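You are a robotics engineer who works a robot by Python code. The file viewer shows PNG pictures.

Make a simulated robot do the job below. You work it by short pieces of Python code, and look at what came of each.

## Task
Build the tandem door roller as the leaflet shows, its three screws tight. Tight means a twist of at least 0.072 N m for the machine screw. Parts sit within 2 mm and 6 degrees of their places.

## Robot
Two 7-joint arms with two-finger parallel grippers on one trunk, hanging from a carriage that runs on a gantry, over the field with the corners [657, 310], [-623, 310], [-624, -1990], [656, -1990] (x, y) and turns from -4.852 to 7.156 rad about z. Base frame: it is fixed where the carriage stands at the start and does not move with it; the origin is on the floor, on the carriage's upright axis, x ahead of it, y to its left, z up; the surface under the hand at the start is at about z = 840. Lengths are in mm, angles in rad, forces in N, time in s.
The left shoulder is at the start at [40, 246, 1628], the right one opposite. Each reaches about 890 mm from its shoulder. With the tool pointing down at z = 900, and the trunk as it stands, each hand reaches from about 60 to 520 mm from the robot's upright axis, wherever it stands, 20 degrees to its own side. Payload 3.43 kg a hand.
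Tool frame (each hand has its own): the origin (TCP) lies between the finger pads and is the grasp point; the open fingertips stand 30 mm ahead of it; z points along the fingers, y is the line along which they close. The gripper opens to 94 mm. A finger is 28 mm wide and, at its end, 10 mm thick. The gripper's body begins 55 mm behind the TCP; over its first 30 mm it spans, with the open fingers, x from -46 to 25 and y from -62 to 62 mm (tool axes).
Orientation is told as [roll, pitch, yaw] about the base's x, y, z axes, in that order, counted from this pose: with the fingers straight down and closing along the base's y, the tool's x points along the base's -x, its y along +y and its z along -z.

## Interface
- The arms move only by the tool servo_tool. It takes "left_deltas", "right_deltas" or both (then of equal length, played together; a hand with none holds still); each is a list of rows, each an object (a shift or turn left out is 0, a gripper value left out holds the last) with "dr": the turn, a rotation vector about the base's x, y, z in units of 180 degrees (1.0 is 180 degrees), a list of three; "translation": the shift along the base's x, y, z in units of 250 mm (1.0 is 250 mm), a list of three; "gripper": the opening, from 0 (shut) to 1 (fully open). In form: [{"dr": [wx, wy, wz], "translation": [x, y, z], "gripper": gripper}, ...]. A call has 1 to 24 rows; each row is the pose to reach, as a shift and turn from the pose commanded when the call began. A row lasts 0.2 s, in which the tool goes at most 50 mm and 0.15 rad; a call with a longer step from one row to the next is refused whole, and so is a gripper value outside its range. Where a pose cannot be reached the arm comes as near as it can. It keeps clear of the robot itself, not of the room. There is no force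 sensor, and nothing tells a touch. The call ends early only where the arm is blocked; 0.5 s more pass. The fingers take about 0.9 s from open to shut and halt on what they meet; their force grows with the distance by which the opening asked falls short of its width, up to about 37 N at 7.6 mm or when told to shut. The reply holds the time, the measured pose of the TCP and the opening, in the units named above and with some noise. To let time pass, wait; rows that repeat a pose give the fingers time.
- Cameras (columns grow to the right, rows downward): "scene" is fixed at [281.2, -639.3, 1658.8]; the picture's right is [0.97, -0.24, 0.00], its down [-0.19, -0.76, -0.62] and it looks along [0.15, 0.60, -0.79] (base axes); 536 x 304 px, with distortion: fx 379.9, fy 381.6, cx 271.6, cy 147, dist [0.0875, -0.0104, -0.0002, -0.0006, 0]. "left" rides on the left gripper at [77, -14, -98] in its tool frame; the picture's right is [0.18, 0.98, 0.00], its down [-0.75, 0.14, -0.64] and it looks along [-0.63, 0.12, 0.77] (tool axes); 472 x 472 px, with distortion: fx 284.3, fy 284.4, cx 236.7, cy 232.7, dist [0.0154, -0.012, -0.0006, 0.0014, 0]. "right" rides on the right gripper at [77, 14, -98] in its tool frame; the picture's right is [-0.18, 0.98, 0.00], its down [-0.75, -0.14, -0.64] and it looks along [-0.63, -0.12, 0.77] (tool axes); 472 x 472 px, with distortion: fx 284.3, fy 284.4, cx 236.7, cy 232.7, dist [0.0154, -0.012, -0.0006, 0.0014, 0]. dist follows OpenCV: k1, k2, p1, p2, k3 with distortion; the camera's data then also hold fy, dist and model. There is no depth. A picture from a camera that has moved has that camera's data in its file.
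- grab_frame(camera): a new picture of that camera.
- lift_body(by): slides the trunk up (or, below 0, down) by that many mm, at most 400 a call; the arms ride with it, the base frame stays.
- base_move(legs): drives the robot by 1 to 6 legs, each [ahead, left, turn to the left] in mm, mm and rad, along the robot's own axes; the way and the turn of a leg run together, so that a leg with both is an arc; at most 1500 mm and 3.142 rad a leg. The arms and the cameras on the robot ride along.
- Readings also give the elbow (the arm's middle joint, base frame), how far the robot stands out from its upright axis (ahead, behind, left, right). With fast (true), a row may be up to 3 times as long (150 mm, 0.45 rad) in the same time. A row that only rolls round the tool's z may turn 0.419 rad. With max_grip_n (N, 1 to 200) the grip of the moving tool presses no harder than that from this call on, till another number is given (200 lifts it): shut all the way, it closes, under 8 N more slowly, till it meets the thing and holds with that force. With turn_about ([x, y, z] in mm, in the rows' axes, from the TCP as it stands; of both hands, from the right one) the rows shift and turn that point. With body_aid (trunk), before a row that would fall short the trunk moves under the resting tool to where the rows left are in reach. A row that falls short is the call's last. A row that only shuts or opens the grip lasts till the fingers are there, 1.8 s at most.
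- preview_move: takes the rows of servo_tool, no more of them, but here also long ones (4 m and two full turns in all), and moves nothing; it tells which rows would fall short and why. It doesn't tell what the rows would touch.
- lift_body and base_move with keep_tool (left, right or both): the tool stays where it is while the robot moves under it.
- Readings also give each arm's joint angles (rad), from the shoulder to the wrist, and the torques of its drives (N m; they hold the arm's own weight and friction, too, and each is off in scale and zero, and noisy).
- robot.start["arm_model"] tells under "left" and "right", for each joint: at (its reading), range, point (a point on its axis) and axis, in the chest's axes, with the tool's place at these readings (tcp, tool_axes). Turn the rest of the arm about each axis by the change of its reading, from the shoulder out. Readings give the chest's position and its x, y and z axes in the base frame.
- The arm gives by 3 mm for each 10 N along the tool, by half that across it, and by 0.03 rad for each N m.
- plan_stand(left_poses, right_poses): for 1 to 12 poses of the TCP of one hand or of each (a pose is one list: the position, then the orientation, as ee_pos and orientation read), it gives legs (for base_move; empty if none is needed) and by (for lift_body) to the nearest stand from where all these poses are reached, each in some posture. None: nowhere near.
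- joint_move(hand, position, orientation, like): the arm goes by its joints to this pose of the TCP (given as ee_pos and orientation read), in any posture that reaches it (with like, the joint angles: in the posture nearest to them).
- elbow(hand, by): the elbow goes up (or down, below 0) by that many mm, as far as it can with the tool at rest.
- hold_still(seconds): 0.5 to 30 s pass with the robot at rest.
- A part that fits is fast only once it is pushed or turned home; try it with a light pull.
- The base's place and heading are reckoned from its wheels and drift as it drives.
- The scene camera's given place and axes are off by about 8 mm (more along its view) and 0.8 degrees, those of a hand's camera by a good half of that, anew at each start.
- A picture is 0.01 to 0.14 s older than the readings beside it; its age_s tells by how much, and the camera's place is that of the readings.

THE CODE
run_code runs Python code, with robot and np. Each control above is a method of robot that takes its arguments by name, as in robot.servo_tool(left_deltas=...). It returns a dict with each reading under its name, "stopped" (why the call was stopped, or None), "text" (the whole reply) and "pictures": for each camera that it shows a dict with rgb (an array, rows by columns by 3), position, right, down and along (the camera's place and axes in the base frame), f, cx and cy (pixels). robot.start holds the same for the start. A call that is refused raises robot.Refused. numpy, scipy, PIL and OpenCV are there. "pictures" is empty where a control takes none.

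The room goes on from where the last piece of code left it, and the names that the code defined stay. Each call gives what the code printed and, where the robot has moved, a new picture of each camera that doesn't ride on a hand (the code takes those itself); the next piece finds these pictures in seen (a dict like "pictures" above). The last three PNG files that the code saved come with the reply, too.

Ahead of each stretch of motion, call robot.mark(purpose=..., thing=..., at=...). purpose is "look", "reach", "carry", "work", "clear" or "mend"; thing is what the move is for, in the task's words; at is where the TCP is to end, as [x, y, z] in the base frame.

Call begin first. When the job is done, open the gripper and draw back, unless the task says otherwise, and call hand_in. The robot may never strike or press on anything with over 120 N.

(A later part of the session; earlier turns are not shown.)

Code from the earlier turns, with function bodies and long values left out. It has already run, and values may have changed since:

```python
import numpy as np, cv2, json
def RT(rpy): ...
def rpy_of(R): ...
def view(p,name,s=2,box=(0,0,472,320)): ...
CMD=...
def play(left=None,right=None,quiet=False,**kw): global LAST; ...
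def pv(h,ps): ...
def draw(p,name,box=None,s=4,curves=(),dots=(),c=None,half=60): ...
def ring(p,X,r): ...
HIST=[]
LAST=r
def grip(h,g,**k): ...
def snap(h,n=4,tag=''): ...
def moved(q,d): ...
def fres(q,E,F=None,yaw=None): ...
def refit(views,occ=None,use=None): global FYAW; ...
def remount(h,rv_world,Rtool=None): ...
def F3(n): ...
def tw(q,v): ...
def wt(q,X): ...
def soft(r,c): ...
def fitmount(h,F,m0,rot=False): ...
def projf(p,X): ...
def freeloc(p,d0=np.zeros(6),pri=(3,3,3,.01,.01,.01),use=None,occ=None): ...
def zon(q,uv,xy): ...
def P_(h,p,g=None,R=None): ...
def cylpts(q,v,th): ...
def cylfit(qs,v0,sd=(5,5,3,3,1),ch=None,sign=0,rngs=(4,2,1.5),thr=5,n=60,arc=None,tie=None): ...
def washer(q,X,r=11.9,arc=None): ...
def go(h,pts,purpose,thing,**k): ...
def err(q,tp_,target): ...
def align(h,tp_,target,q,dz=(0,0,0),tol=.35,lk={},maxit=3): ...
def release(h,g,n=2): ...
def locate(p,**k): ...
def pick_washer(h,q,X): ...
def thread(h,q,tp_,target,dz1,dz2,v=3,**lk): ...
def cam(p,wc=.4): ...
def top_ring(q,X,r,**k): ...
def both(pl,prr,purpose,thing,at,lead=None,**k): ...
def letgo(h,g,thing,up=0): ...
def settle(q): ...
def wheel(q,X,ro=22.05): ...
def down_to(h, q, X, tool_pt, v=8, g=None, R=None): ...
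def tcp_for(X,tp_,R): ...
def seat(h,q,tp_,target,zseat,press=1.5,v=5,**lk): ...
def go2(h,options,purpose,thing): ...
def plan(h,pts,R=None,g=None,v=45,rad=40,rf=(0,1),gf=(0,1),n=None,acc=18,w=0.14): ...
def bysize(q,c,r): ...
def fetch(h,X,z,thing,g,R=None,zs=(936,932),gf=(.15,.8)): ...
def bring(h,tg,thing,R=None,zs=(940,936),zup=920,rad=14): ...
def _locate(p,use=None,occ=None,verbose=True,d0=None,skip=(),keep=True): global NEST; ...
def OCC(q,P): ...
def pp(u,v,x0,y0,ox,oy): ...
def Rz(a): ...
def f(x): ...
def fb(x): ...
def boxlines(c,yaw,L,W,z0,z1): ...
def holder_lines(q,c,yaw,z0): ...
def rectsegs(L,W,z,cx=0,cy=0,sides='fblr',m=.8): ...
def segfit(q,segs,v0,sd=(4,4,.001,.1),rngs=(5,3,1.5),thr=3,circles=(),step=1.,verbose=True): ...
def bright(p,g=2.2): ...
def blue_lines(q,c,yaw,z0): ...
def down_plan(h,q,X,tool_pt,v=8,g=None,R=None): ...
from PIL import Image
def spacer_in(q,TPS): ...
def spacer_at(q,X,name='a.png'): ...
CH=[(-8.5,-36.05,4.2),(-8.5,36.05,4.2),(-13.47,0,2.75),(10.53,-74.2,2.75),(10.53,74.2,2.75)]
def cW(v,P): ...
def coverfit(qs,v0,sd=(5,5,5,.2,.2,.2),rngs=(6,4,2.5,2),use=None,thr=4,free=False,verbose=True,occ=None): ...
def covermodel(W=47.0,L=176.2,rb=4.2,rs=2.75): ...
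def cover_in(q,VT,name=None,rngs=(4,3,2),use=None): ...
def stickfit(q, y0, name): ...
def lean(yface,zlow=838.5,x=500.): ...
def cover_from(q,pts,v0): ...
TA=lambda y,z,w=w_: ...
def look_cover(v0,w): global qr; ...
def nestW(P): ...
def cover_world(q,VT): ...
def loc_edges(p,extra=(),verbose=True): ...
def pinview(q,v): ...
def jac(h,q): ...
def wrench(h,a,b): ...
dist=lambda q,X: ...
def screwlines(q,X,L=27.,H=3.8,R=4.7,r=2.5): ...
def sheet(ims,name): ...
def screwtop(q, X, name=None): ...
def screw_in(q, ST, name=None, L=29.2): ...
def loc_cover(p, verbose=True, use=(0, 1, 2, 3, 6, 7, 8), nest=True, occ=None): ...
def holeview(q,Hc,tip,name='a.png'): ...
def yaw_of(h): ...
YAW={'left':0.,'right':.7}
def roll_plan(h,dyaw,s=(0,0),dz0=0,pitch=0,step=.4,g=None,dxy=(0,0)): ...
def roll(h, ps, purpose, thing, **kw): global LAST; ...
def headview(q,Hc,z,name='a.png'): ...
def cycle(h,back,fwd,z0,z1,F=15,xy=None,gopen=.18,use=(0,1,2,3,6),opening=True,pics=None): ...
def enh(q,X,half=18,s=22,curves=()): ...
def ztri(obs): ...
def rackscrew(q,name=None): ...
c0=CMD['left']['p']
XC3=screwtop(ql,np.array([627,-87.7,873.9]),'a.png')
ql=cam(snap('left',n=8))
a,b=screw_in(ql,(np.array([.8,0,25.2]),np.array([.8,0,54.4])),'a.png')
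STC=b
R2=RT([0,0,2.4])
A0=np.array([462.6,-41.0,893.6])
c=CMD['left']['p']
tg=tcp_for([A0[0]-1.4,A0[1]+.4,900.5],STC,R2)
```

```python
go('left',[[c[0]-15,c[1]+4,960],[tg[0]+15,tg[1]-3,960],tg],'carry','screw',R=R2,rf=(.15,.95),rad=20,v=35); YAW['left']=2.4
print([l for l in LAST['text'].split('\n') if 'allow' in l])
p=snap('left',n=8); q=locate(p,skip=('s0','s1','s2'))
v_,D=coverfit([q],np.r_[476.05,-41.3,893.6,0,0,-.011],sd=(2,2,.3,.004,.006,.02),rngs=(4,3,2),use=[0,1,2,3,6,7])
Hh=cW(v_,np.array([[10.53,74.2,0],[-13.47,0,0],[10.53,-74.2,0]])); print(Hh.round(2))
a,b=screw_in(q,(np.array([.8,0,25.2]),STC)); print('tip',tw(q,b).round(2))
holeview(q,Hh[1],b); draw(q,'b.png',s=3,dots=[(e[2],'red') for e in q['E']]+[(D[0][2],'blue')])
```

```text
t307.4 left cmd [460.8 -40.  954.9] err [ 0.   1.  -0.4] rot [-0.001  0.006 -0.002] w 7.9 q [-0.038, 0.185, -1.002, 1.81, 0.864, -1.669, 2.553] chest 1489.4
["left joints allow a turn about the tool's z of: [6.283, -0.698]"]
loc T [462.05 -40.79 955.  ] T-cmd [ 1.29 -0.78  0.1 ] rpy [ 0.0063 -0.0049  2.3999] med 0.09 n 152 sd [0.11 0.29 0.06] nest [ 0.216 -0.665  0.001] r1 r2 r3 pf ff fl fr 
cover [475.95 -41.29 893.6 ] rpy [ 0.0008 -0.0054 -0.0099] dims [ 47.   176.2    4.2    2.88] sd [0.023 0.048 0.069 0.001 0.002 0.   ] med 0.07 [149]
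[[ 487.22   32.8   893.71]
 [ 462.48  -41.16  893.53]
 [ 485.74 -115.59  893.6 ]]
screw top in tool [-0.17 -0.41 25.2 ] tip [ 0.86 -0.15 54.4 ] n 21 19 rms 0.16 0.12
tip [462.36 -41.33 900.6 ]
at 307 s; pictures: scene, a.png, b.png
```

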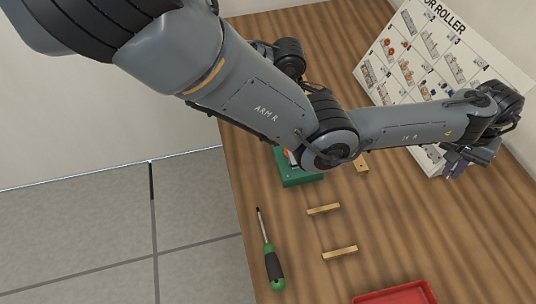

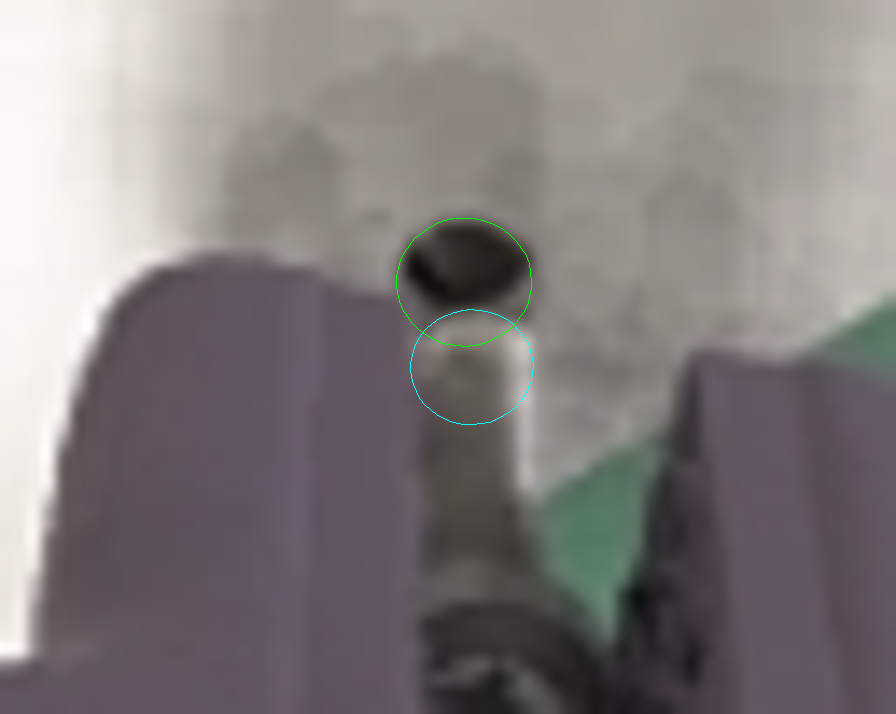

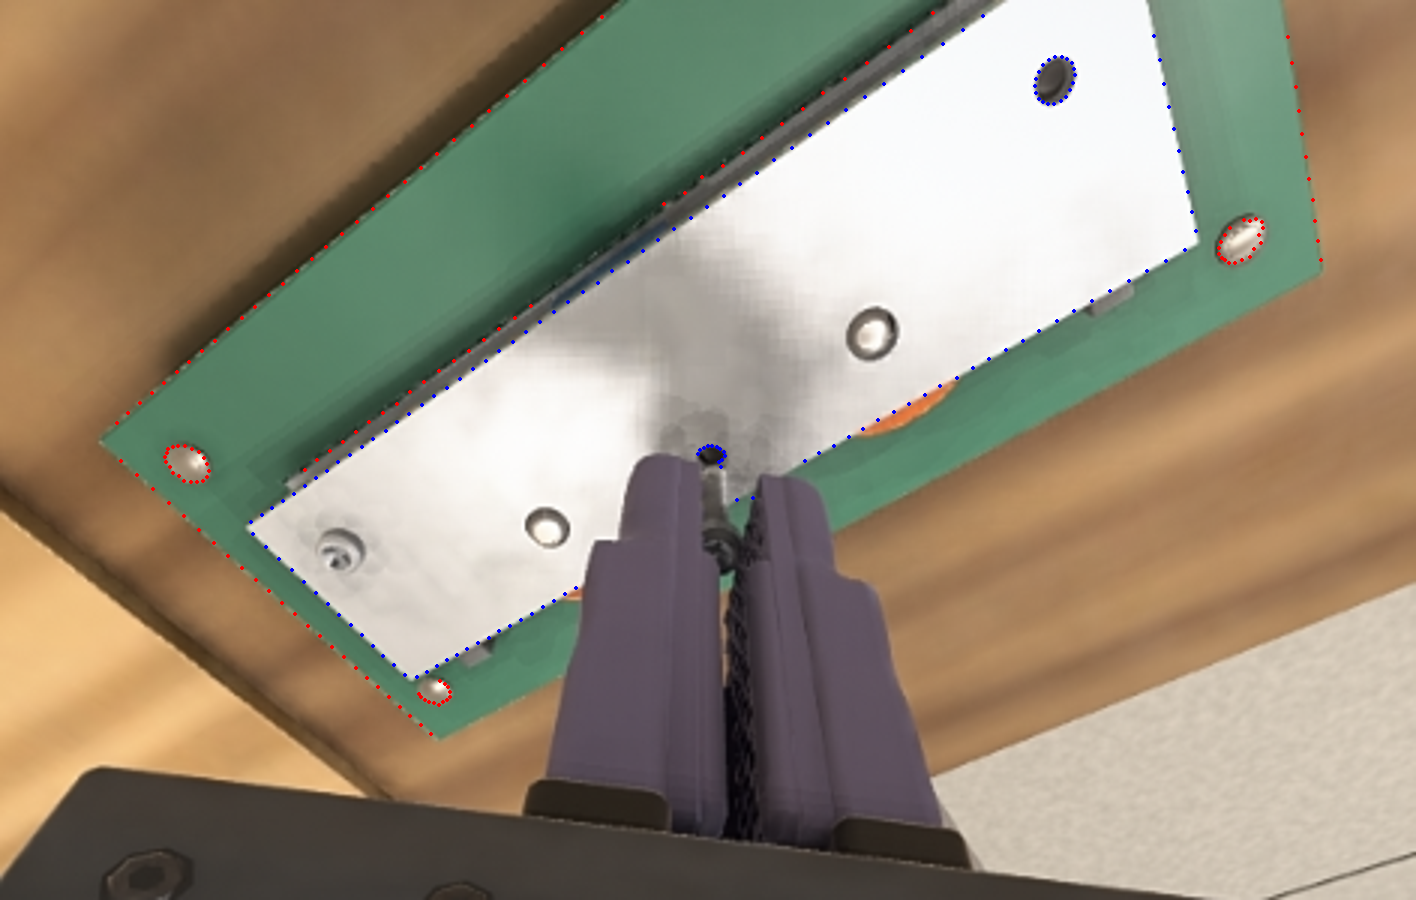

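```python
import inspect
VCF=v_
print(Hh, STC, v_)
p=snap('left',n=8); q=loc_cover(p,use=(0,1,2,3,7)); 
print(tw(q,STC if np.ndim(STC)==1 else STC[1]))
view(p,'a.png',s=3,box=(0,0,472,400))
holeview(q,Hh[1],STC if np.ndim(STC)==1 else STC[1],'b.png')
```

```text
[[ 487.21866241   32.79832369  893.71365936]
 [ 462.4831974   -41.15951712  893.52777495]
 [ 485.74467142 -115.59431196  893.59948983]] [ 0.72507622  0.14216373 54.40035314] [ 4.75952338e+02 -4.12933623e+01  8.93600064e+02  7.42675489e-04
 -5.37045555e-03 -9.93476016e-03]
T [461.88 -40.81 955.14] T-cmd [ 1.12 -0.81  0.24] rpy [ 4.2000e-03 -2.3000e-03  2.4002e+00] n 137 med 0.1 sd [0.09 0.11 0.06]
[462.07291172 -41.49064823 900.74287602]
at 307 s; pictures: a.png, b.png
```

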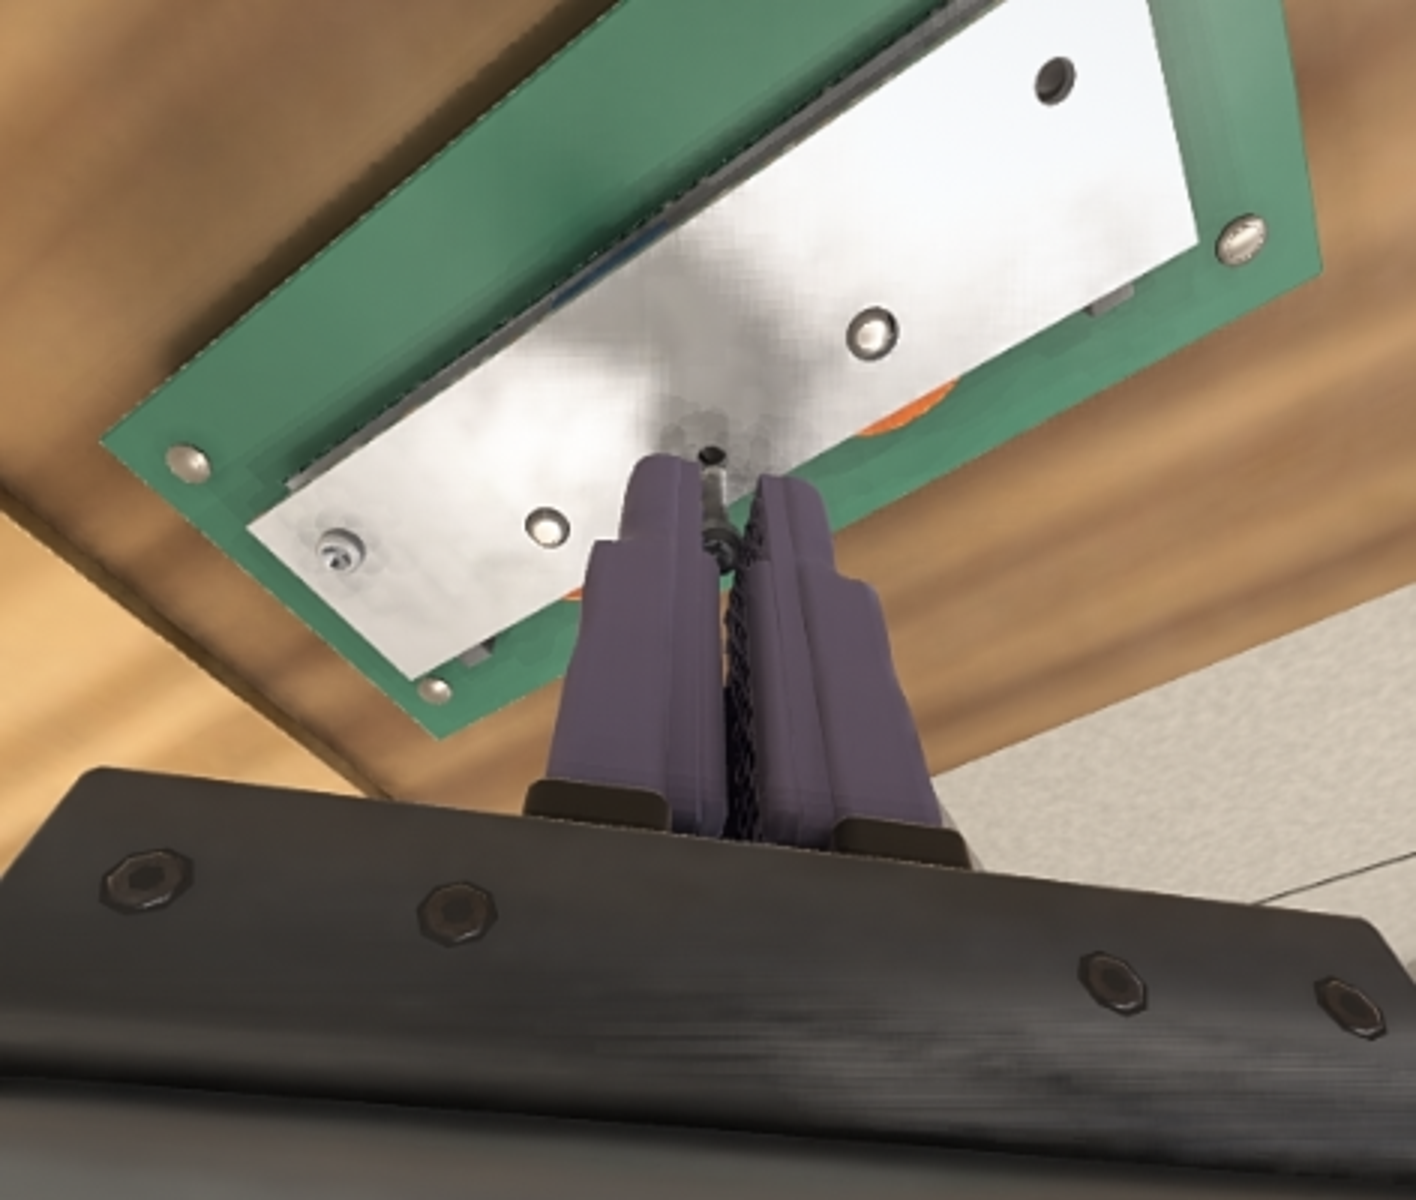

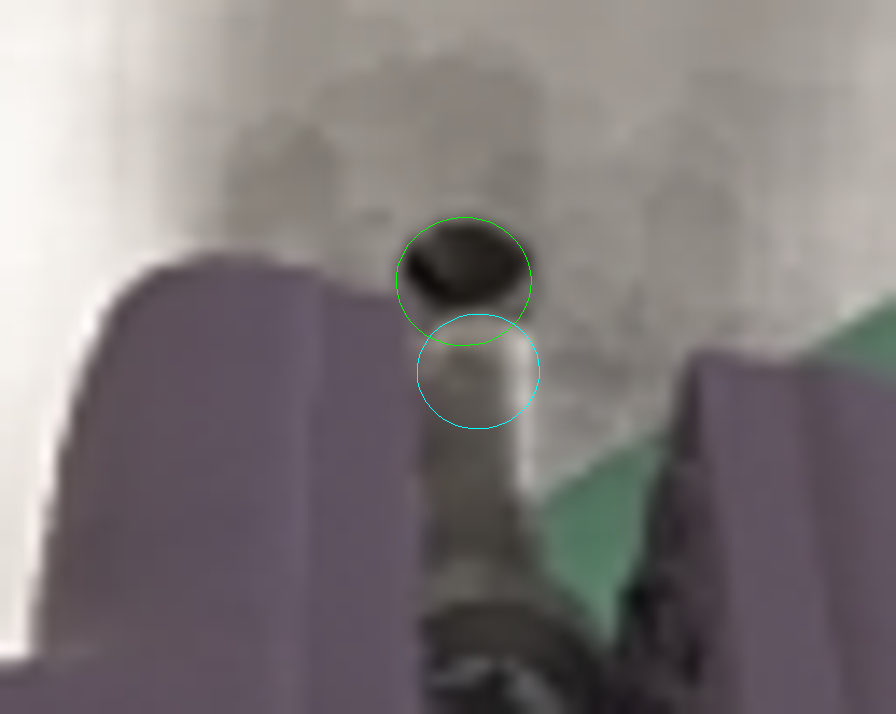

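```python
c=CMD['left']['p'].copy()
go('left',[c+[0.35,0.4,-6.0]],'carry','screw',v=4)
p=snap('left',n=8); q=loc_cover(p,use=(0,1,2,3,7)); 
print(tw(q,STC))
holeview(q,Hh[1],STC,'b.png')
```

```text
t308.3 left cmd [461.1 -39.6 948.9] err [ 0.4 -0.3 -0.2] rot [-0.001  0.006 -0.004] w 7.9 q [-0.052, 0.171, -0.983, 1.789, 0.859, -1.646, 2.534] chest 1489.4
T [462.71 -40.82 948.94] T-cmd [ 1.6  -1.22  0.04] rpy [ 0.0047 -0.0026  2.3981] n 136 med 0.08 sd [0.08 0.11 0.06]
[462.86777425 -41.50754474 894.53827301]
at 308 s; pictures: scene, b.png
```

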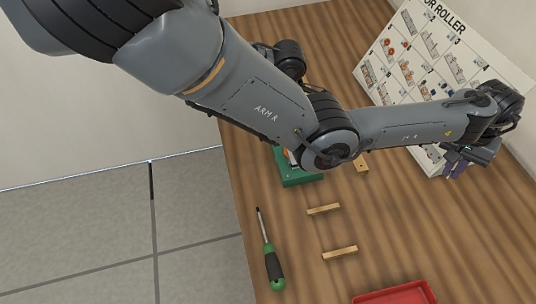

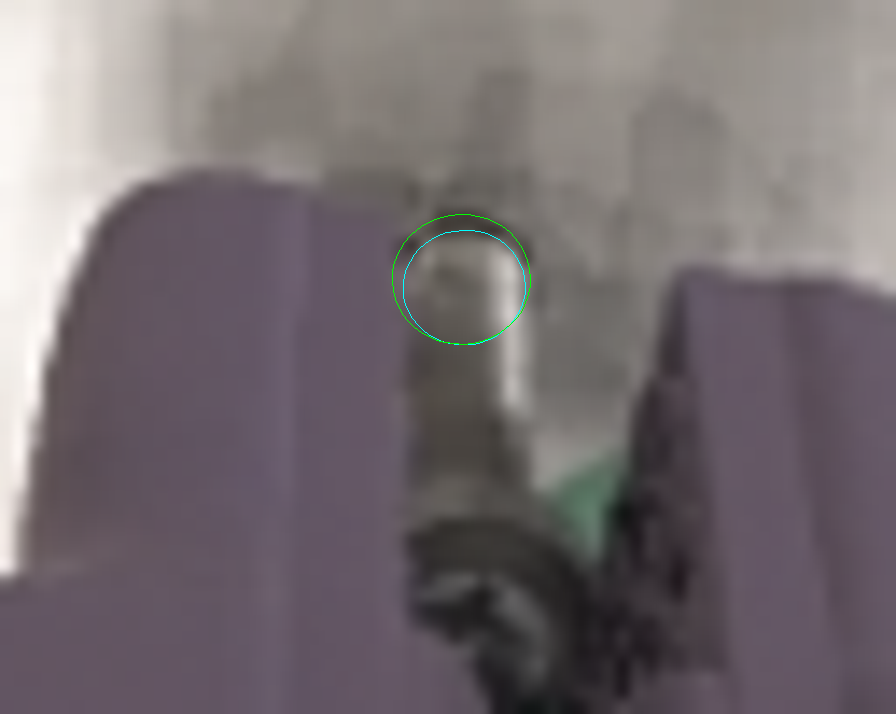

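```python
c=CMD['left']['p'].copy()
go('left',[c+[-0.25,0.4,-0.6],c+[-0.25,0.4,-4.5]],'carry','screw',v=2.5,rad=0.2)
p=snap('left',n=8); q=loc_cover(p,use=(0,1,2,3,7)); 
print(tw(q,STC)); print(wrench('left',HIST[-2],HIST[-1]))
holeview(q,Hh[1],STC,'b.png')
```

```text
t309.2 left cmd [460.9 -39.2 944.4] err [-1.6  1.1  0.3] rot [-0.003 -0.002 -0.004] w 7.9 q [-0.066, 0.166, -0.97, 1.782, 0.859, -1.621, 2.524] chest 1489.4
T [462.1  -40.6  944.28] T-cmd [ 1.24 -1.39 -0.12] rpy [4.0000e-04 4.4000e-03 2.3986e+00] n 137 med 0.08 sd [0.07 0.1  0.05]
[462.69589558 -41.36801551 889.87899375]
(array([ 3.31563104, -1.30595726, -2.65902311, -0.44526069,  0.75331013,
       -0.07908021]), array([1.46727655, 0.79864074, 2.17878674, 0.6369719 , 0.34135135,
       0.03027516]))
at 309 s; pictures: scene, b.png
```

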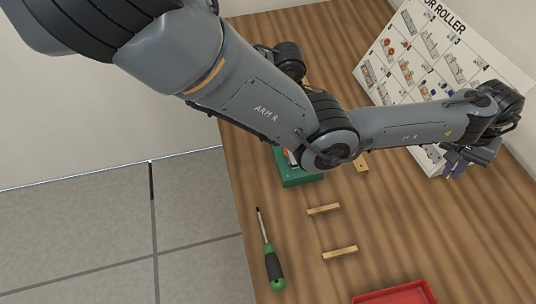

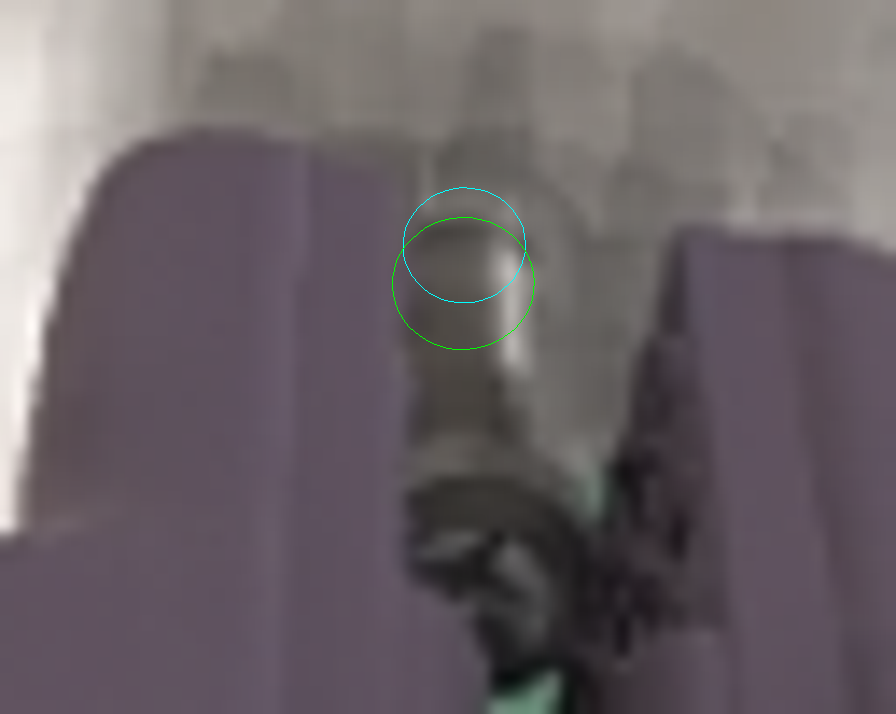

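```python
c=CMD['left']['p'].copy()
go('left',[c+[0.1,0.25,-4],c+[0.15,0.3,-16.5]],'carry','screw',v=4,rad=0.2)
p=snap('left',n=8); q=loc_cover(p,use=(0,1,2,3,7)); 
print(tw(q,STC)); print(wrench('left',HIST[-2],HIST[-1]))
holeview(q,Hh[1],STC,'b.png')
```

```text
t310.8 left cmd [461.  -38.9 927.9] err [ 0.1 -0.1  1.5] rot [-0.003 -0.002 -0.004] w 7.9 q [-0.103, 0.126, -0.918, 1.733, 0.843, -1.564, 2.484] chest 1489.4
T [462.57 -40.11 928.54] T-cmd [ 1.56 -1.2   0.64] rpy [8.0000e-04 4.2000e-03 2.3976e+00] n 134 med 0.08 sd [0.05 0.08 0.05]
[463.14910082 -40.89255943 874.14209643]
(array([ 0.74159014,  0.22604842,  1.56412038,  0.27901789,  0.11547274,
       -0.03090319]), array([1.35205989, 0.70533458, 2.32746651, 0.86782927, 0.30399523,
       0.02974089]))
at 311 s; pictures: scene, b.png
```

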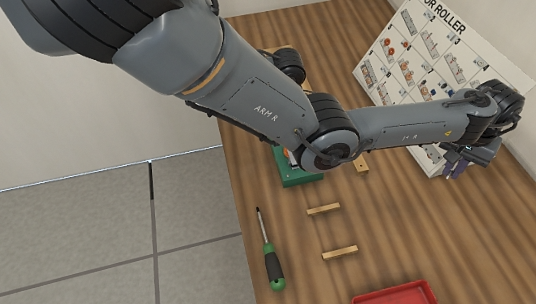

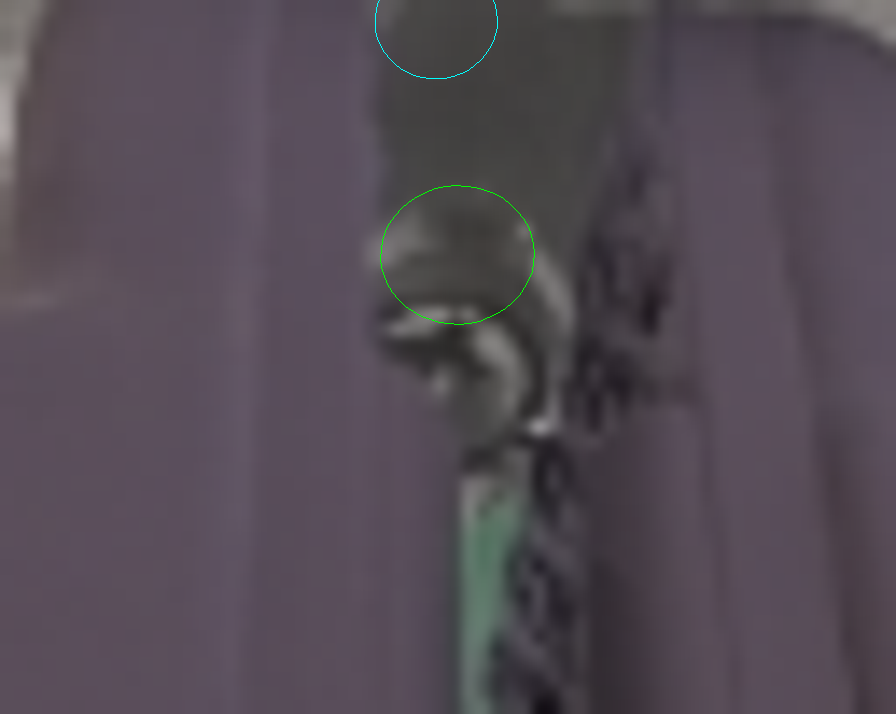

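```python
for hh in HIST[-45:]:
    print(hh['h'],hh['t'],hh['cmd'].round(1),round(rpy_of(hh['R'])[2],2),hh['e'].round(1),hh['tq'][-1])
print(LAST['text'])
```

```text
right 229.7 [476.2 -41.6 914.1] -1.58 [-1.1  1.9  0.5] -0.18
left 235.4 [619.6 129.2 892.6] 0.0 [ 0.  -1.5  0.3] 0.04
right 235.4 [ 776. -270.  922.] 0.7 [-1.1  1.1  0.9] -0.18
left 236.8 [619.6 129.2 892.6] 0.0 [ 0.  -1.6  0.3] 0.02
right 237.9 [ 785.9 -261.   904.4] 0.7 [0.1 1.5 0.6] -0.18
right 238.9 [ 785.4 -260.6  892.3] 0.7 [-0.5  0.3  1.8] -0.16
right 240.3 [ 785.4 -260.6  892.3] 0.7 [-1.4  0.5 -0.3] -0.16
left 243.9 [488.4  33.9 954.7] 0.0 [-0.5 -0.2 -0.5] 0.02
left 244.8 [486.9  34.6 949.6] 0.0 [ 0.1 -0.4  2.3] 0.09
left 246.0 [487.   34.2 945.4] 0.0 [0.3 0.5 1.6] 0.0
left 247.0 [487.   33.9 940.4] 0.0 [-0.3  0.4  1.6] -0.02
left 248.2 [486.8  33.7 925.2] 0.0 [1.  0.1 1.2] 0.0
left 250.4 [484.3  33.5 924.3] -3.14 [-0.2 -0.   0.8] 0.04
left 251.9 [485.1  34.6 924.1] 1.64 [0.6 0.2 2. ] 0.05
left 252.6 [485.1  34.6 924.1] 1.64 [ 0.8 -0.9  1.1] 0.01
left 256.7 [485.5  33.8 926.1] 2.26 [ 1.  -0.3  0. ] -0.02
left 257.9 [485.2  34.2 926.8] 2.26 [ 1.2 -0.7  0.6] 0.09
left 261.7 [485.2  34.2 925.7] 2.26 [-0.4 -0.7  0. ] -0.02
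left 262.4 [485.2  34.2 925.7] 2.26 [-0.4 -0.7  0. ] 0.06
left 266.4 [485.2  34.3 926.2] 2.88 [0.1 0.3 0.6] 0.04
left 267.8 [485.2  34.3 926.2] 2.88 [ 0.  -0.1  0.6] 0.02
left 271.9 [485.2  34.3 925.3] 2.26 [-0.5 -0.7  1.6] 0.08
left 272.8 [485.2  34.3 925.3] 2.26 [-0.2 -0.6  1.7] 0.1
left 276.8 [485.2  34.3 925.7] 2.88 [-0.5 -0.7  1. ] -0.03
left 277.7 [485.2  34.3 925.7] 2.88 [ 0.6 -1.7 -0.7] 0.02
left 281.7 [485.2  34.3 925. ] 2.26 [ 0.  -0.3  1.1] 0.05
left 282.5 [485.2  34.3 925. ] 2.26 [ 0.   0.1 -0.5] 0.09
left 284.7 [485.2  34.3 925.7] -0.88 [-0.1 -0.9  0.9] -0.04
left 288.4 [618.2 -86.2 926. ] 0.0 [-0.6  1.1  0.7] 0.02
left 290.3 [622.2 -86.3 898.4] 0.0 [ 0.1 -1.5  0.6] 0.0
left 291.3 [622.2 -86.3 898.4] 0.0 [-0.7  0.9  0.6] 0.02
left 292.4 [622.2 -85.1 902.4] 0.0 [-1.  -0.1 -1.9] 0.07
left 293.5 [621.9 -85.1 892.8] 0.0 [-0.3 -0.4  0.9] 0.02
left 294.4 [621.9 -85.1 892.8] 0.0 [-0.4 -0.9  1.1] -0.02
left 295.9 [621.7 -84.7 897.8] 0.8 [-0.7 -2.2  2.1] 0.12
left 297.4 [621.6 -86.3 904.8] 0.0 [ 1.4 -1.   0.4] 0.01
left 298.5 [622.1 -87.2 898.3] 0.0 [-0.5 -0.2  0.2] 0.01
left 299.5 [622.1 -87.2 898.3] 0.0 [-0.4  0.   0.1] 0.06
left 300.2 [627.8 -87.6 899. ] 0.0 [-0.7 -0.4  0.8] 0.01
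left 301.5 [627.2 -88.4 898.1] 0.0 [ 0.1 -0.3  0. ] 0.0
left 302.8 [627.2 -88.4 920.1] 0.0 [-0.4  0.5  0.1] 0.05
left 307.4 [460.8 -40.  954.9] 2.4 [ 0.   1.  -0.4] -0.02
left 308.3 [461.1 -39.6 948.9] 2.4 [ 0.4 -0.3 -0.2] 0.0
left 309.2 [460.9 -39.2 944.4] 2.4 [-1.6  1.1  0.3] 0.07
left 310.8 [461.  -38.9 927.9] 2.4 [ 0.1 -0.1  1.5] 0.1
clock: 310.8
left_ee_pos: [461.1, -39.0, 929.4]
left_orientation: [0.001, 0.003, 2.396]
left_gripper_width: 7.9
left_joint angles: [-0.103, 0.126, -0.918, 1.733, 0.843, -1.564, 2.484]
left_joint torques: [3.46, -3.19, 0.74, 6.49, 0.17, 0.09, 0.1]
left_elbow: [214.2, 194.4, 1149.3]
right_ee_pos: [785.0, -261.2, 952.5]
right_orientation: [0.004, 0.0, 0.702]
right_gripper_width: 8.3
right_joint angles: [0.565, -0.026, -0.087, 0.874, -0.215, -1.438, -0.407]
right_joint torques: [22.16, -2.54, 0.71, 12.67, 0.36, 0.06, -0.17]
right_elbow: [438.1, -303.7, 1219.1]
left joints allow a turn about the tool's z of: [6.283, -1.047]
trunk travel left (down, up): [-643.0, 138.0]
robot x, y, heading: [190.5, -67.5, -0.007]
stands out: [647.0, 94.0, 333.0, 305.0]
chest position: [189.9, -69.3, 1489.4]
chest axes: [[1.0, -0.0047, 0.0], [0.0047, 1.0, 0.0], [0.0, 0.0, 1.0]]
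at 311 s; pictures: none, as the robot has not moved
```

```python
print(CH)
ps=[P_('left',CMD['left']['p']+[-0.35,-0.1,-1.9])]
robot.mark(purpose='work',thing='screw',at=[float(x) for x in ps[-1]['p']])
play(left=ps)
roll('left',roll_plan('left',-6.3,s=STC[:2],dz0=-0.4,pitch=0.7,step=.41),'work','screw')
p=snap('left',n=8); q=loc_cover(p,use=(0,1,2,3,7)); 
print(tw(q,STC)); print(wrench('left',HIST[-3],HIST[-1]))
headview(q,Hh[1],900.4,'b.png')
```

```text
[(-8.5, -36.05, 4.2), (-8.5, 36.05, 4.2), (-13.47, 0, 2.75), (10.53, -74.2, 2.75), (10.53, 74.2, 2.75)]
t311.2 left cmd [460.7 -39.  926. ] err [ 0.6 -0.1  0.3] rot [-0.003 -0.002 -0.004] w 7.9 q [-0.108, 0.12, -0.911, 1.726, 0.84, -1.555, 2.478] chest 1489.4
t315.0 yaw -3.90 cmd [460.7 -39.  924.9] err [-0.2 -0.2  0.4] rot [-0.001 -0.    -0.   ] w 7.9 q [-0.072, 0.063, -0.532, 1.655, -1.22, -1.552, -2.142] tq [5.0, -3.13, 1.13, 6.31, 0.13, -0.17, 0.01]
["left joints allow a turn about the tool's z of: [1.047, -6.283]"]
T [461.59 -39.94 925.35] T-cmd [ 0.92 -0.94  0.46] rpy [4.0000e-04 1.4000e-03 2.3813e+00] n 132 med 0.09 sd [0.04 0.08 0.04]
[462.05830493 -40.60539998 870.95424269]
(array([-1.25738488, -0.43185703, -0.01329638, -0.11076774,  0.1496866 ,
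        0.10271903]), array([0.72884468, 1.07822864, 3.67388215, 0.22273346, 1.25033054,
       0.02942146]))
at 315 s; pictures: scene, b.png
```

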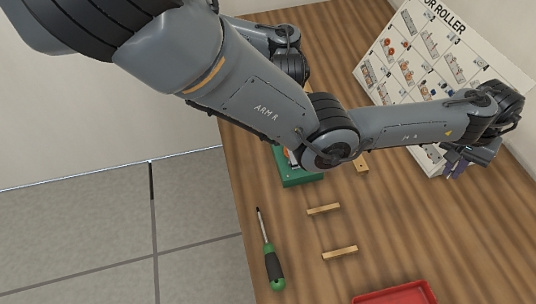

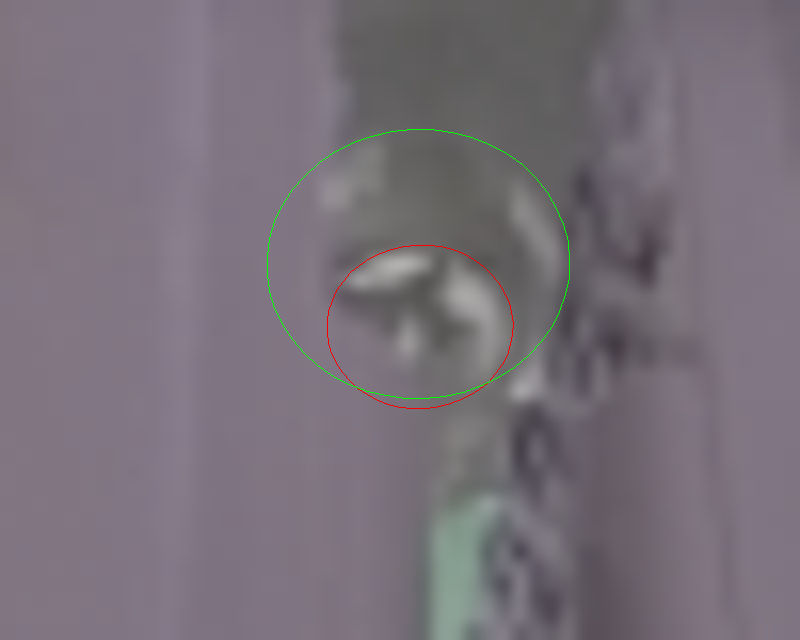

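```python
grip('left',.18)
q1=loc_cover(snap('left',n=8),use=(0,1,2,3,7)); headview(q1,Hh[1],900.4,'a.png')
q2=cycle('left',6.75,6.9,926.2,925.3,xy=(461.3,-40.0),use=(0,1,2,3,7))
headview(q2,Hh[1],899.6,'b.png')
```

```text
t315.6 left cmd [460.7 -39.  924.9] err [-0.4 -0.3  0.4] rot [-0.001 -0.    -0.   ] w 16.8 q [-0.072, 0.063, -0.532, 1.655, -1.222, -1.552, -2.14] chest 1490.4
T [461.34 -40.01 925.4 ] T-cmd [ 0.67 -1.01  0.5 ] rpy [1.3000e-03 1.5000e-03 2.3806e+00] n 130 med 0.09 sd [0.04 0.07 0.04]
t319.6 yaw 2.85 cmd [461.3 -40.  926.2] err [ 0.7 -0.3  0.9] rot [ 0.    -0.002  0.003] w 16.8 q [-0.061, 0.061, -0.963, 1.653, 1.248, -1.553, 2.574] tq [4.6, -3.57, 0.36, 6.06, -0.01, -0.05, 0.01]
["left joints allow a turn about the tool's z of: [6.283, -0.524]"]
t320.8 left cmd [461.3 -40.  926.2] err [-0.5  0.3  0.3] rot [ 0.    -0.002  0.003] w 8.1 q [-0.061, 0.063, -0.967, 1.655, 1.251, -1.555, 2.573] chest 1489.9
   tq [ 5.31 -4.22  0.64  6.18  0.06  0.1   0.02]
t324.9 yaw -4.05 cmd [461.3 -40.  925.3] err [-0.1 -0.8  1. ] rot [0.002 0.001 0.002] w 8.1 q [-0.072, 0.061, -0.534, 1.656, -1.196, -1.555, -2.309] tq [5.04, -3.41, 1.37, 6.02, 0.04, -0.13, 0.07]
["left joints allow a turn about the tool's z of: [0.873, -6.283]"]
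t325.6 left cmd [461.3 -40.  925.3] err [-0.1 -0.8  1. ] rot [0.002 0.001 0.002] w 17.2 q [-0.072, 0.061, -0.534, 1.655, -1.197, -1.555, -2.307] chest 1491.3
   tq [ 5.4  -3.08  0.85  6.09  0.1   0.03  0.06]
T [462.13 -40.77 925.7 ] T-cmd [ 0.83 -0.77  0.4 ] rpy [-7.0000e-04 -2.5000e-03  2.2335e+00] n 110 med 0.11 sd [0.05 0.07 0.05]
at 326 s; pictures: scene, a.png, b.png
```

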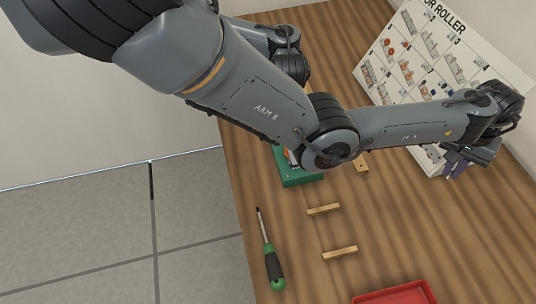

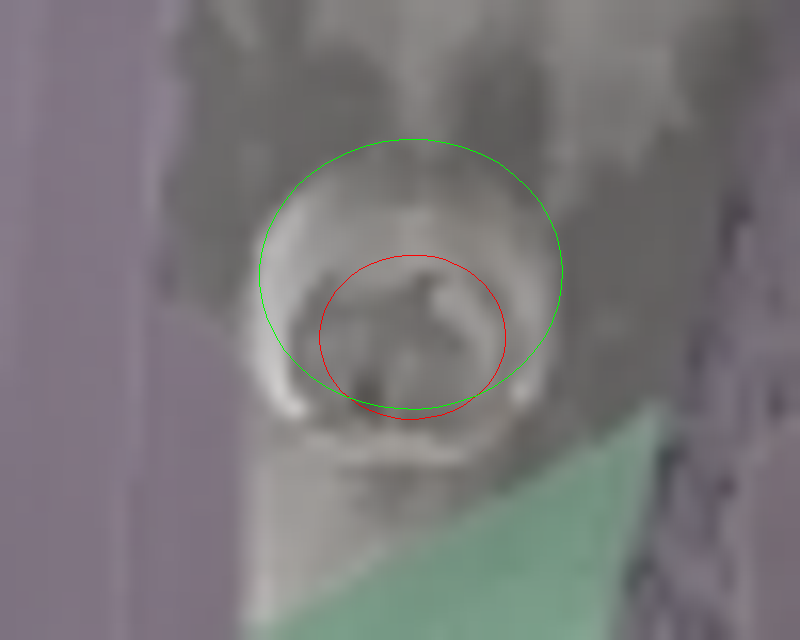

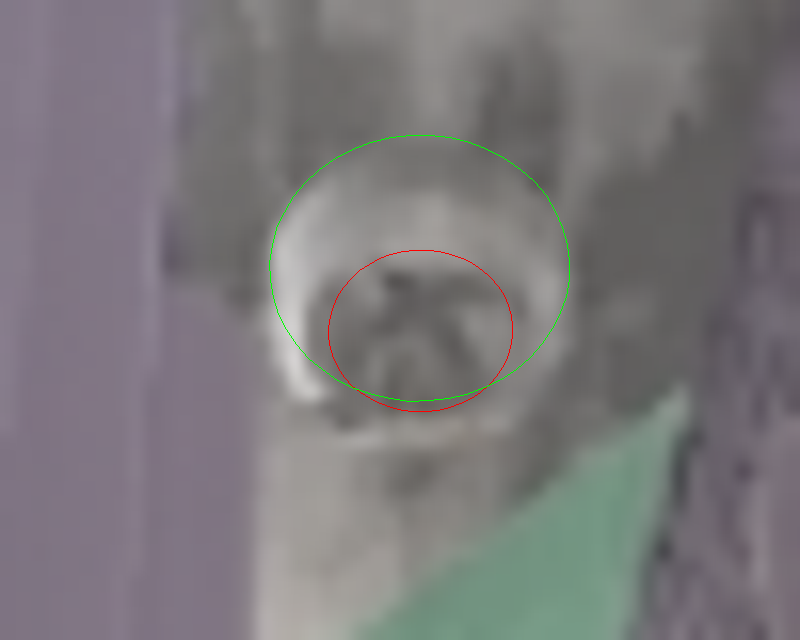

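```python
q3=cycle('left',6.9,6.9,925.9,925.1,xy=(461.4,-40.0),use=(0,1,2,3,7))
headview(q3,Hh[1],899.2,'a.png')
roll('left',roll_plan('left',6.9,dz0=925.6-CMD['left']['p'][2],step=.41),'reach','screw')
q4=loc_cover(snap('left',n=8),use=(0,1,2,3,7)); headview(q4,Hh[1],899.2,'b.png')
```

```text
t329.7 yaw 2.85 cmd [461.4 -40.  925.9] err [1.8 0.1 1.4] rot [-0.001 -0.003  0.001] w 17.2 q [-0.061, 0.061, -0.965, 1.653, 1.255, -1.553, 2.566] tq [4.36, -4.29, 0.97, 6.09, 0.13, -0.01, -0.01]
["left joints allow a turn about the tool's z of: [6.283, -0.524]"]
t330.6 left cmd [461.4 -40.  925.9] err [ 1.6 -0.1  1.4] rot [-0.003 -0.002  0.001] w 8.5 q [-0.061, 0.061, -0.965, 1.653, 1.257, -1.553, 2.566] chest 1490.9
   tq [ 4.16 -4.33  1.27  6.32  0.03  0.1   0.05]
t334.6 yaw -4.05 cmd [461.4 -40.  925.1] err [0.5 0.9 0.7] rot [-0.002  0.004 -0.   ] w 8.1 q [-0.075, 0.056, -0.522, 1.656, -1.21, -1.553, -2.311] tq [5.79, -3.12, 1.14, 6.54, 0.17, -0.1, 0.04]
["left joints allow a turn about the tool's z of: [0.873, -6.283]"]
t335.4 left cmd [461.4 -40.  925.1] err [0.5 0.9 0.6] rot [-0.002  0.004  0.001] w 16.9 q [-0.075, 0.056, -0.522, 1.656, -1.211, -1.553, -2.307] chest 1491.2
   tq [ 5.89 -2.85  0.9   6.4   0.15  0.1   0.08]
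T [462.6  -41.24 925.67] T-cmd [ 1.2  -1.24  0.57] rpy [ 4.7000e-03 -3.0000e-04  2.2327e+00] n 112 med 0.1 sd [0.05 0.07 0.05]
t339.4 yaw 2.85 cmd [461.4 -40.  925.6] err [0.4 0.7 0. ] rot [-0.001  0.     0.006] w 16.9 q [-0.063, 0.058, -0.96, 1.648, 1.246, -1.552, 2.576] tq [4.41, -4.88, 0.56, 6.5, 0.12, 0.02, 0.02]
["left joints allow a turn about the tool's z of: [6.283, -0.698]"]
T [462.48 -41.46 925.76] T-cmd [ 1.08 -1.46  0.16] rpy [-2.0000e-04  1.8000e-03  2.8472e+00] n 146 med 0.1 sd [0.04 0.09 0.04]
at 339 s; pictures: scene, a.png, b.png
```

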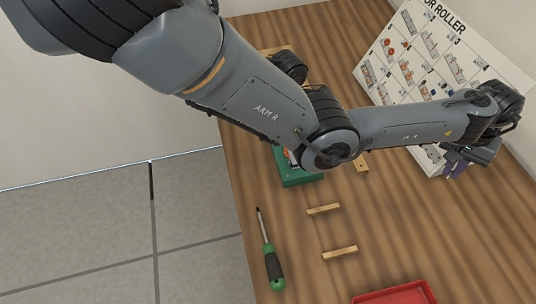

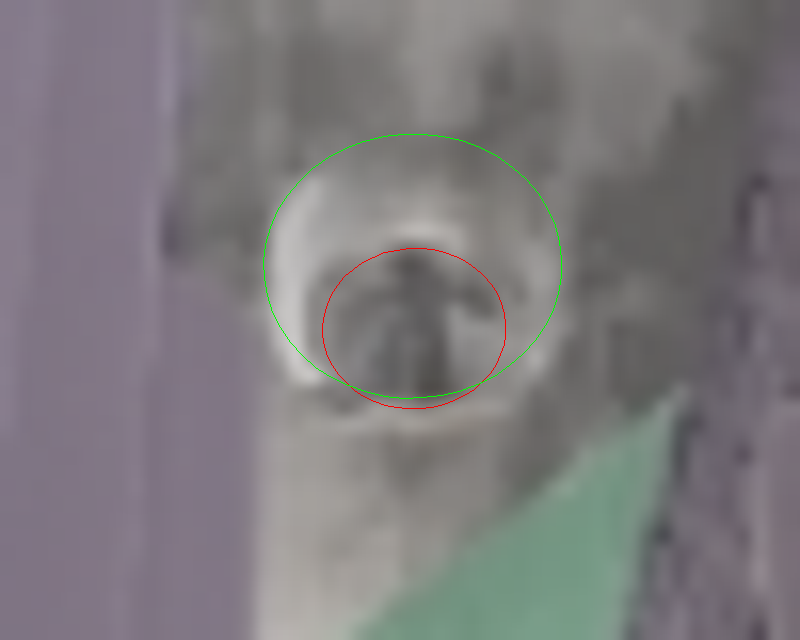

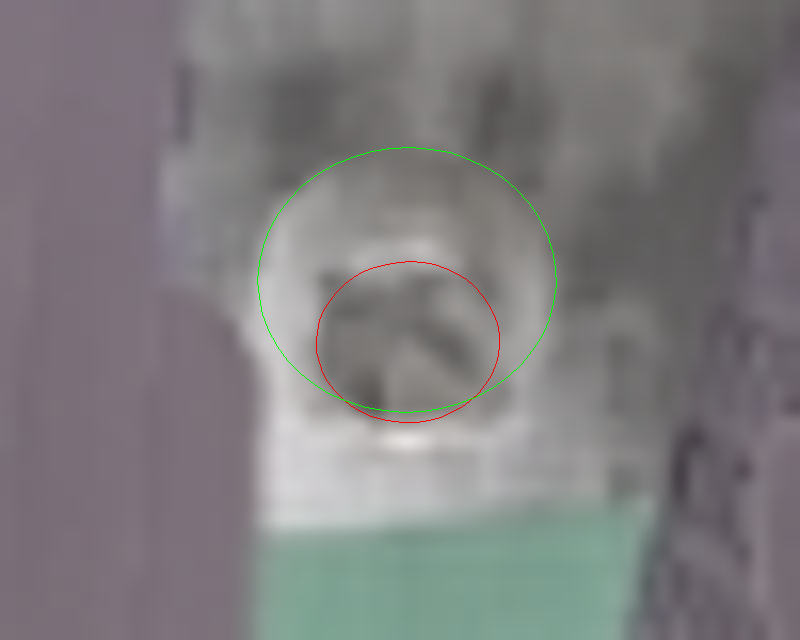

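```python
q5=cycle('left',0,6.9,925.6,925.0,use=(0,1,2,3,7))
headview(q5,Hh[1],898.3,'a.png')
view(q5,'b.png',s=3)
```

```text
t340.4 left cmd [461.4 -40.  925.6] err [0.4 0.7 0. ] rot [-0.001  0.002  0.   ] w 8.3 q [-0.063, 0.058, -0.96, 1.648, 1.244, -1.552, 2.571] chest 1491.4
   tq [ 4.26 -4.61  0.53  6.19  0.01 -0.02  0.02]
t344.6 yaw -4.05 cmd [461.4 -40.  925. ] err [-0.6 -0.2  1.3] rot [ 0.001  0.001 -0.   ] w 8.0 q [-0.068, 0.061, -0.538, 1.653, -1.22, -1.553, -2.286] tq [5.43, -3.63, 0.03, 6.24, 0.19, 0.38, 0.06]
["left joints allow a turn about the tool's z of: [0.873, -6.283]"]
t345.4 left cmd [461.4 -40.  925. ] err [-1.4  0.3 -0.2] rot [ 0.001  0.001 -0.   ] w 17.0 q [-0.066, 0.061, -0.538, 1.653, -1.22, -1.555, -2.285] chest 1491.0
   tq [ 4.82 -3.33  0.94  6.44  0.07 -0.08  0.03]
T [461.73 -41.29 925.47] T-cmd [ 0.33 -1.29  0.47] rpy [-2.5000e-03 -1.8000e-03  2.2252e+00] n 109 med 0.1 sd [0.05 0.07 0.05]
at 345 s; pictures: scene, a.png, b.png
```

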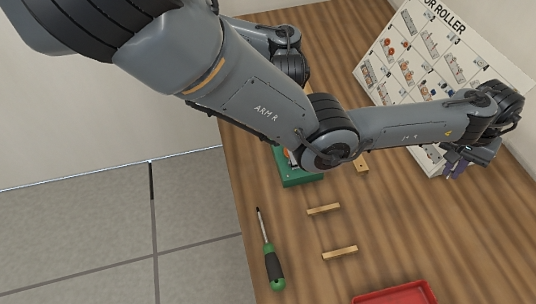

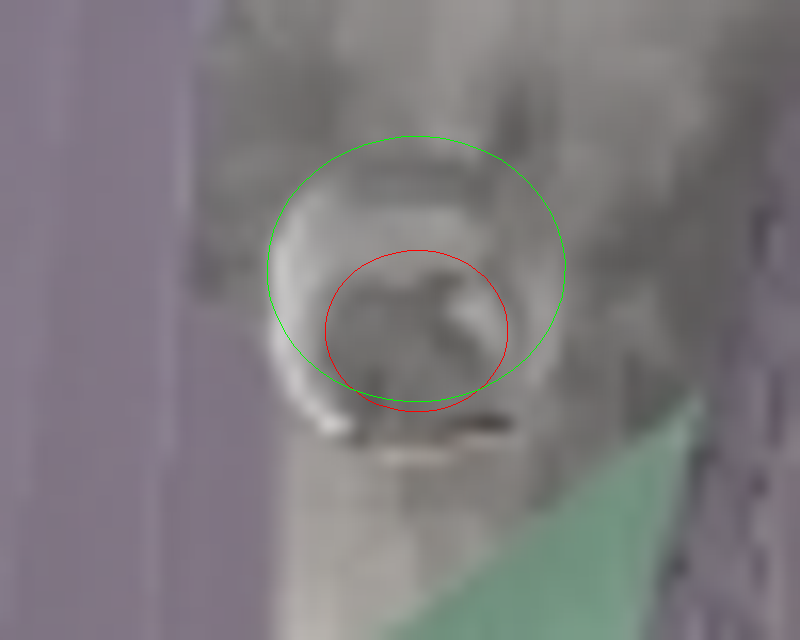

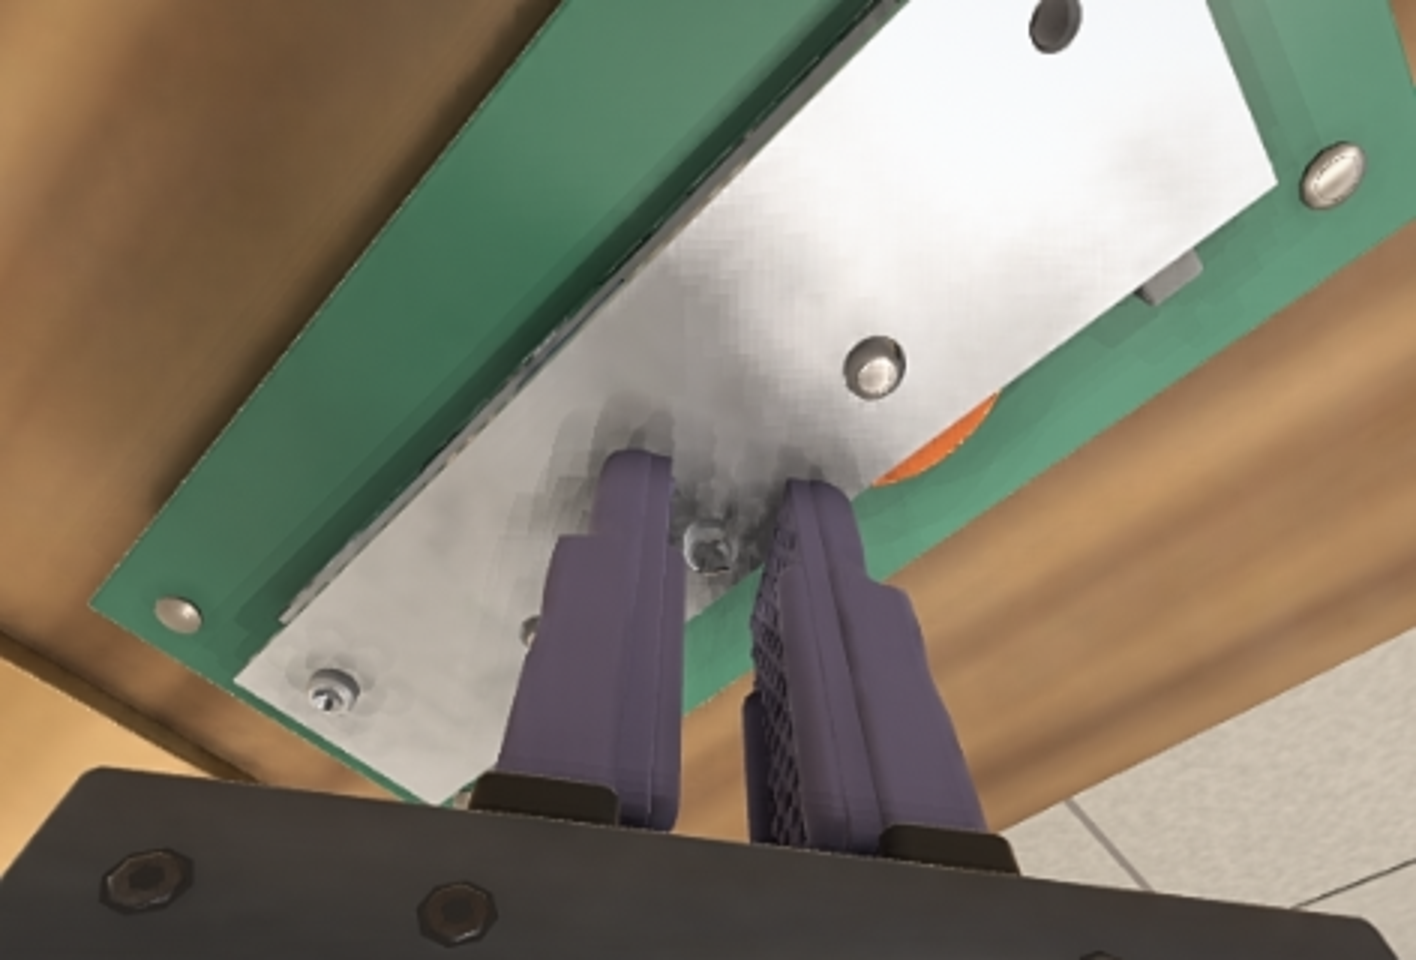

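```python
p5=snap('left',n=10)
qn=locate(p5,skip=('s0','s1','s2','pf'))
v5,D=coverfit([qn],VCF,sd=(2,2,.3,.004,.004,.02),rngs=(4,2.5,2),use=(0,1,2,3,7))
print(v5, VCF)
```

```text
loc T [462.41 -42.01 925.76] T-cmd [ 1.01 -2.01  0.76] rpy [-1.200e-03 -1.800e-03  2.232e+00] med 0.08 n 77 sd [0.23 0.27 0.1 ] nest [ 0.18  -0.629  0.001] r2 r3 ff fl 
cover [476.59 -42.09 893.94] rpy [ 0.0016 -0.0048 -0.0026] dims [ 47.   176.2    4.2    2.96] sd [0.025 0.055 0.069 0.001 0.003 0.   ] med 0.1 [109]
[ 4.76592256e+02 -4.20937331e+01  8.93941262e+02  1.59161687e-03
 -4.78671800e-03 -2.59105149e-03] [ 4.75952338e+02 -4.12933623e+01  8.93600064e+02  7.42675489e-04
 -5.37045555e-03 -9.93476016e-03]
at 345 s; pictures: none, as the robot has not moved
```

```python
qc=loc_cover(p5,use=(0,1,2,3,7))
print(qc['position'], projf(qc,Hh[2]))
im=Image.fromarray(bright(qc,2.2)['rgb'][0:30,330:375]).resize((45*24,30*24),Image.BICUBIC); im.save('a.png')
```

```text
T [461.73 -41.29 925.47] T-cmd [ 0.33 -1.29  0.47] rpy [-2.5000e-03 -1.8000e-03  2.2252e+00] n 109 med 0.1 sd [0.05 0.07 0.05]
[ 515.35942669  -87.81433321 1020.6871161 ] [[351.20011936   7.36355664]]
at 345 s; pictures: a.png
```

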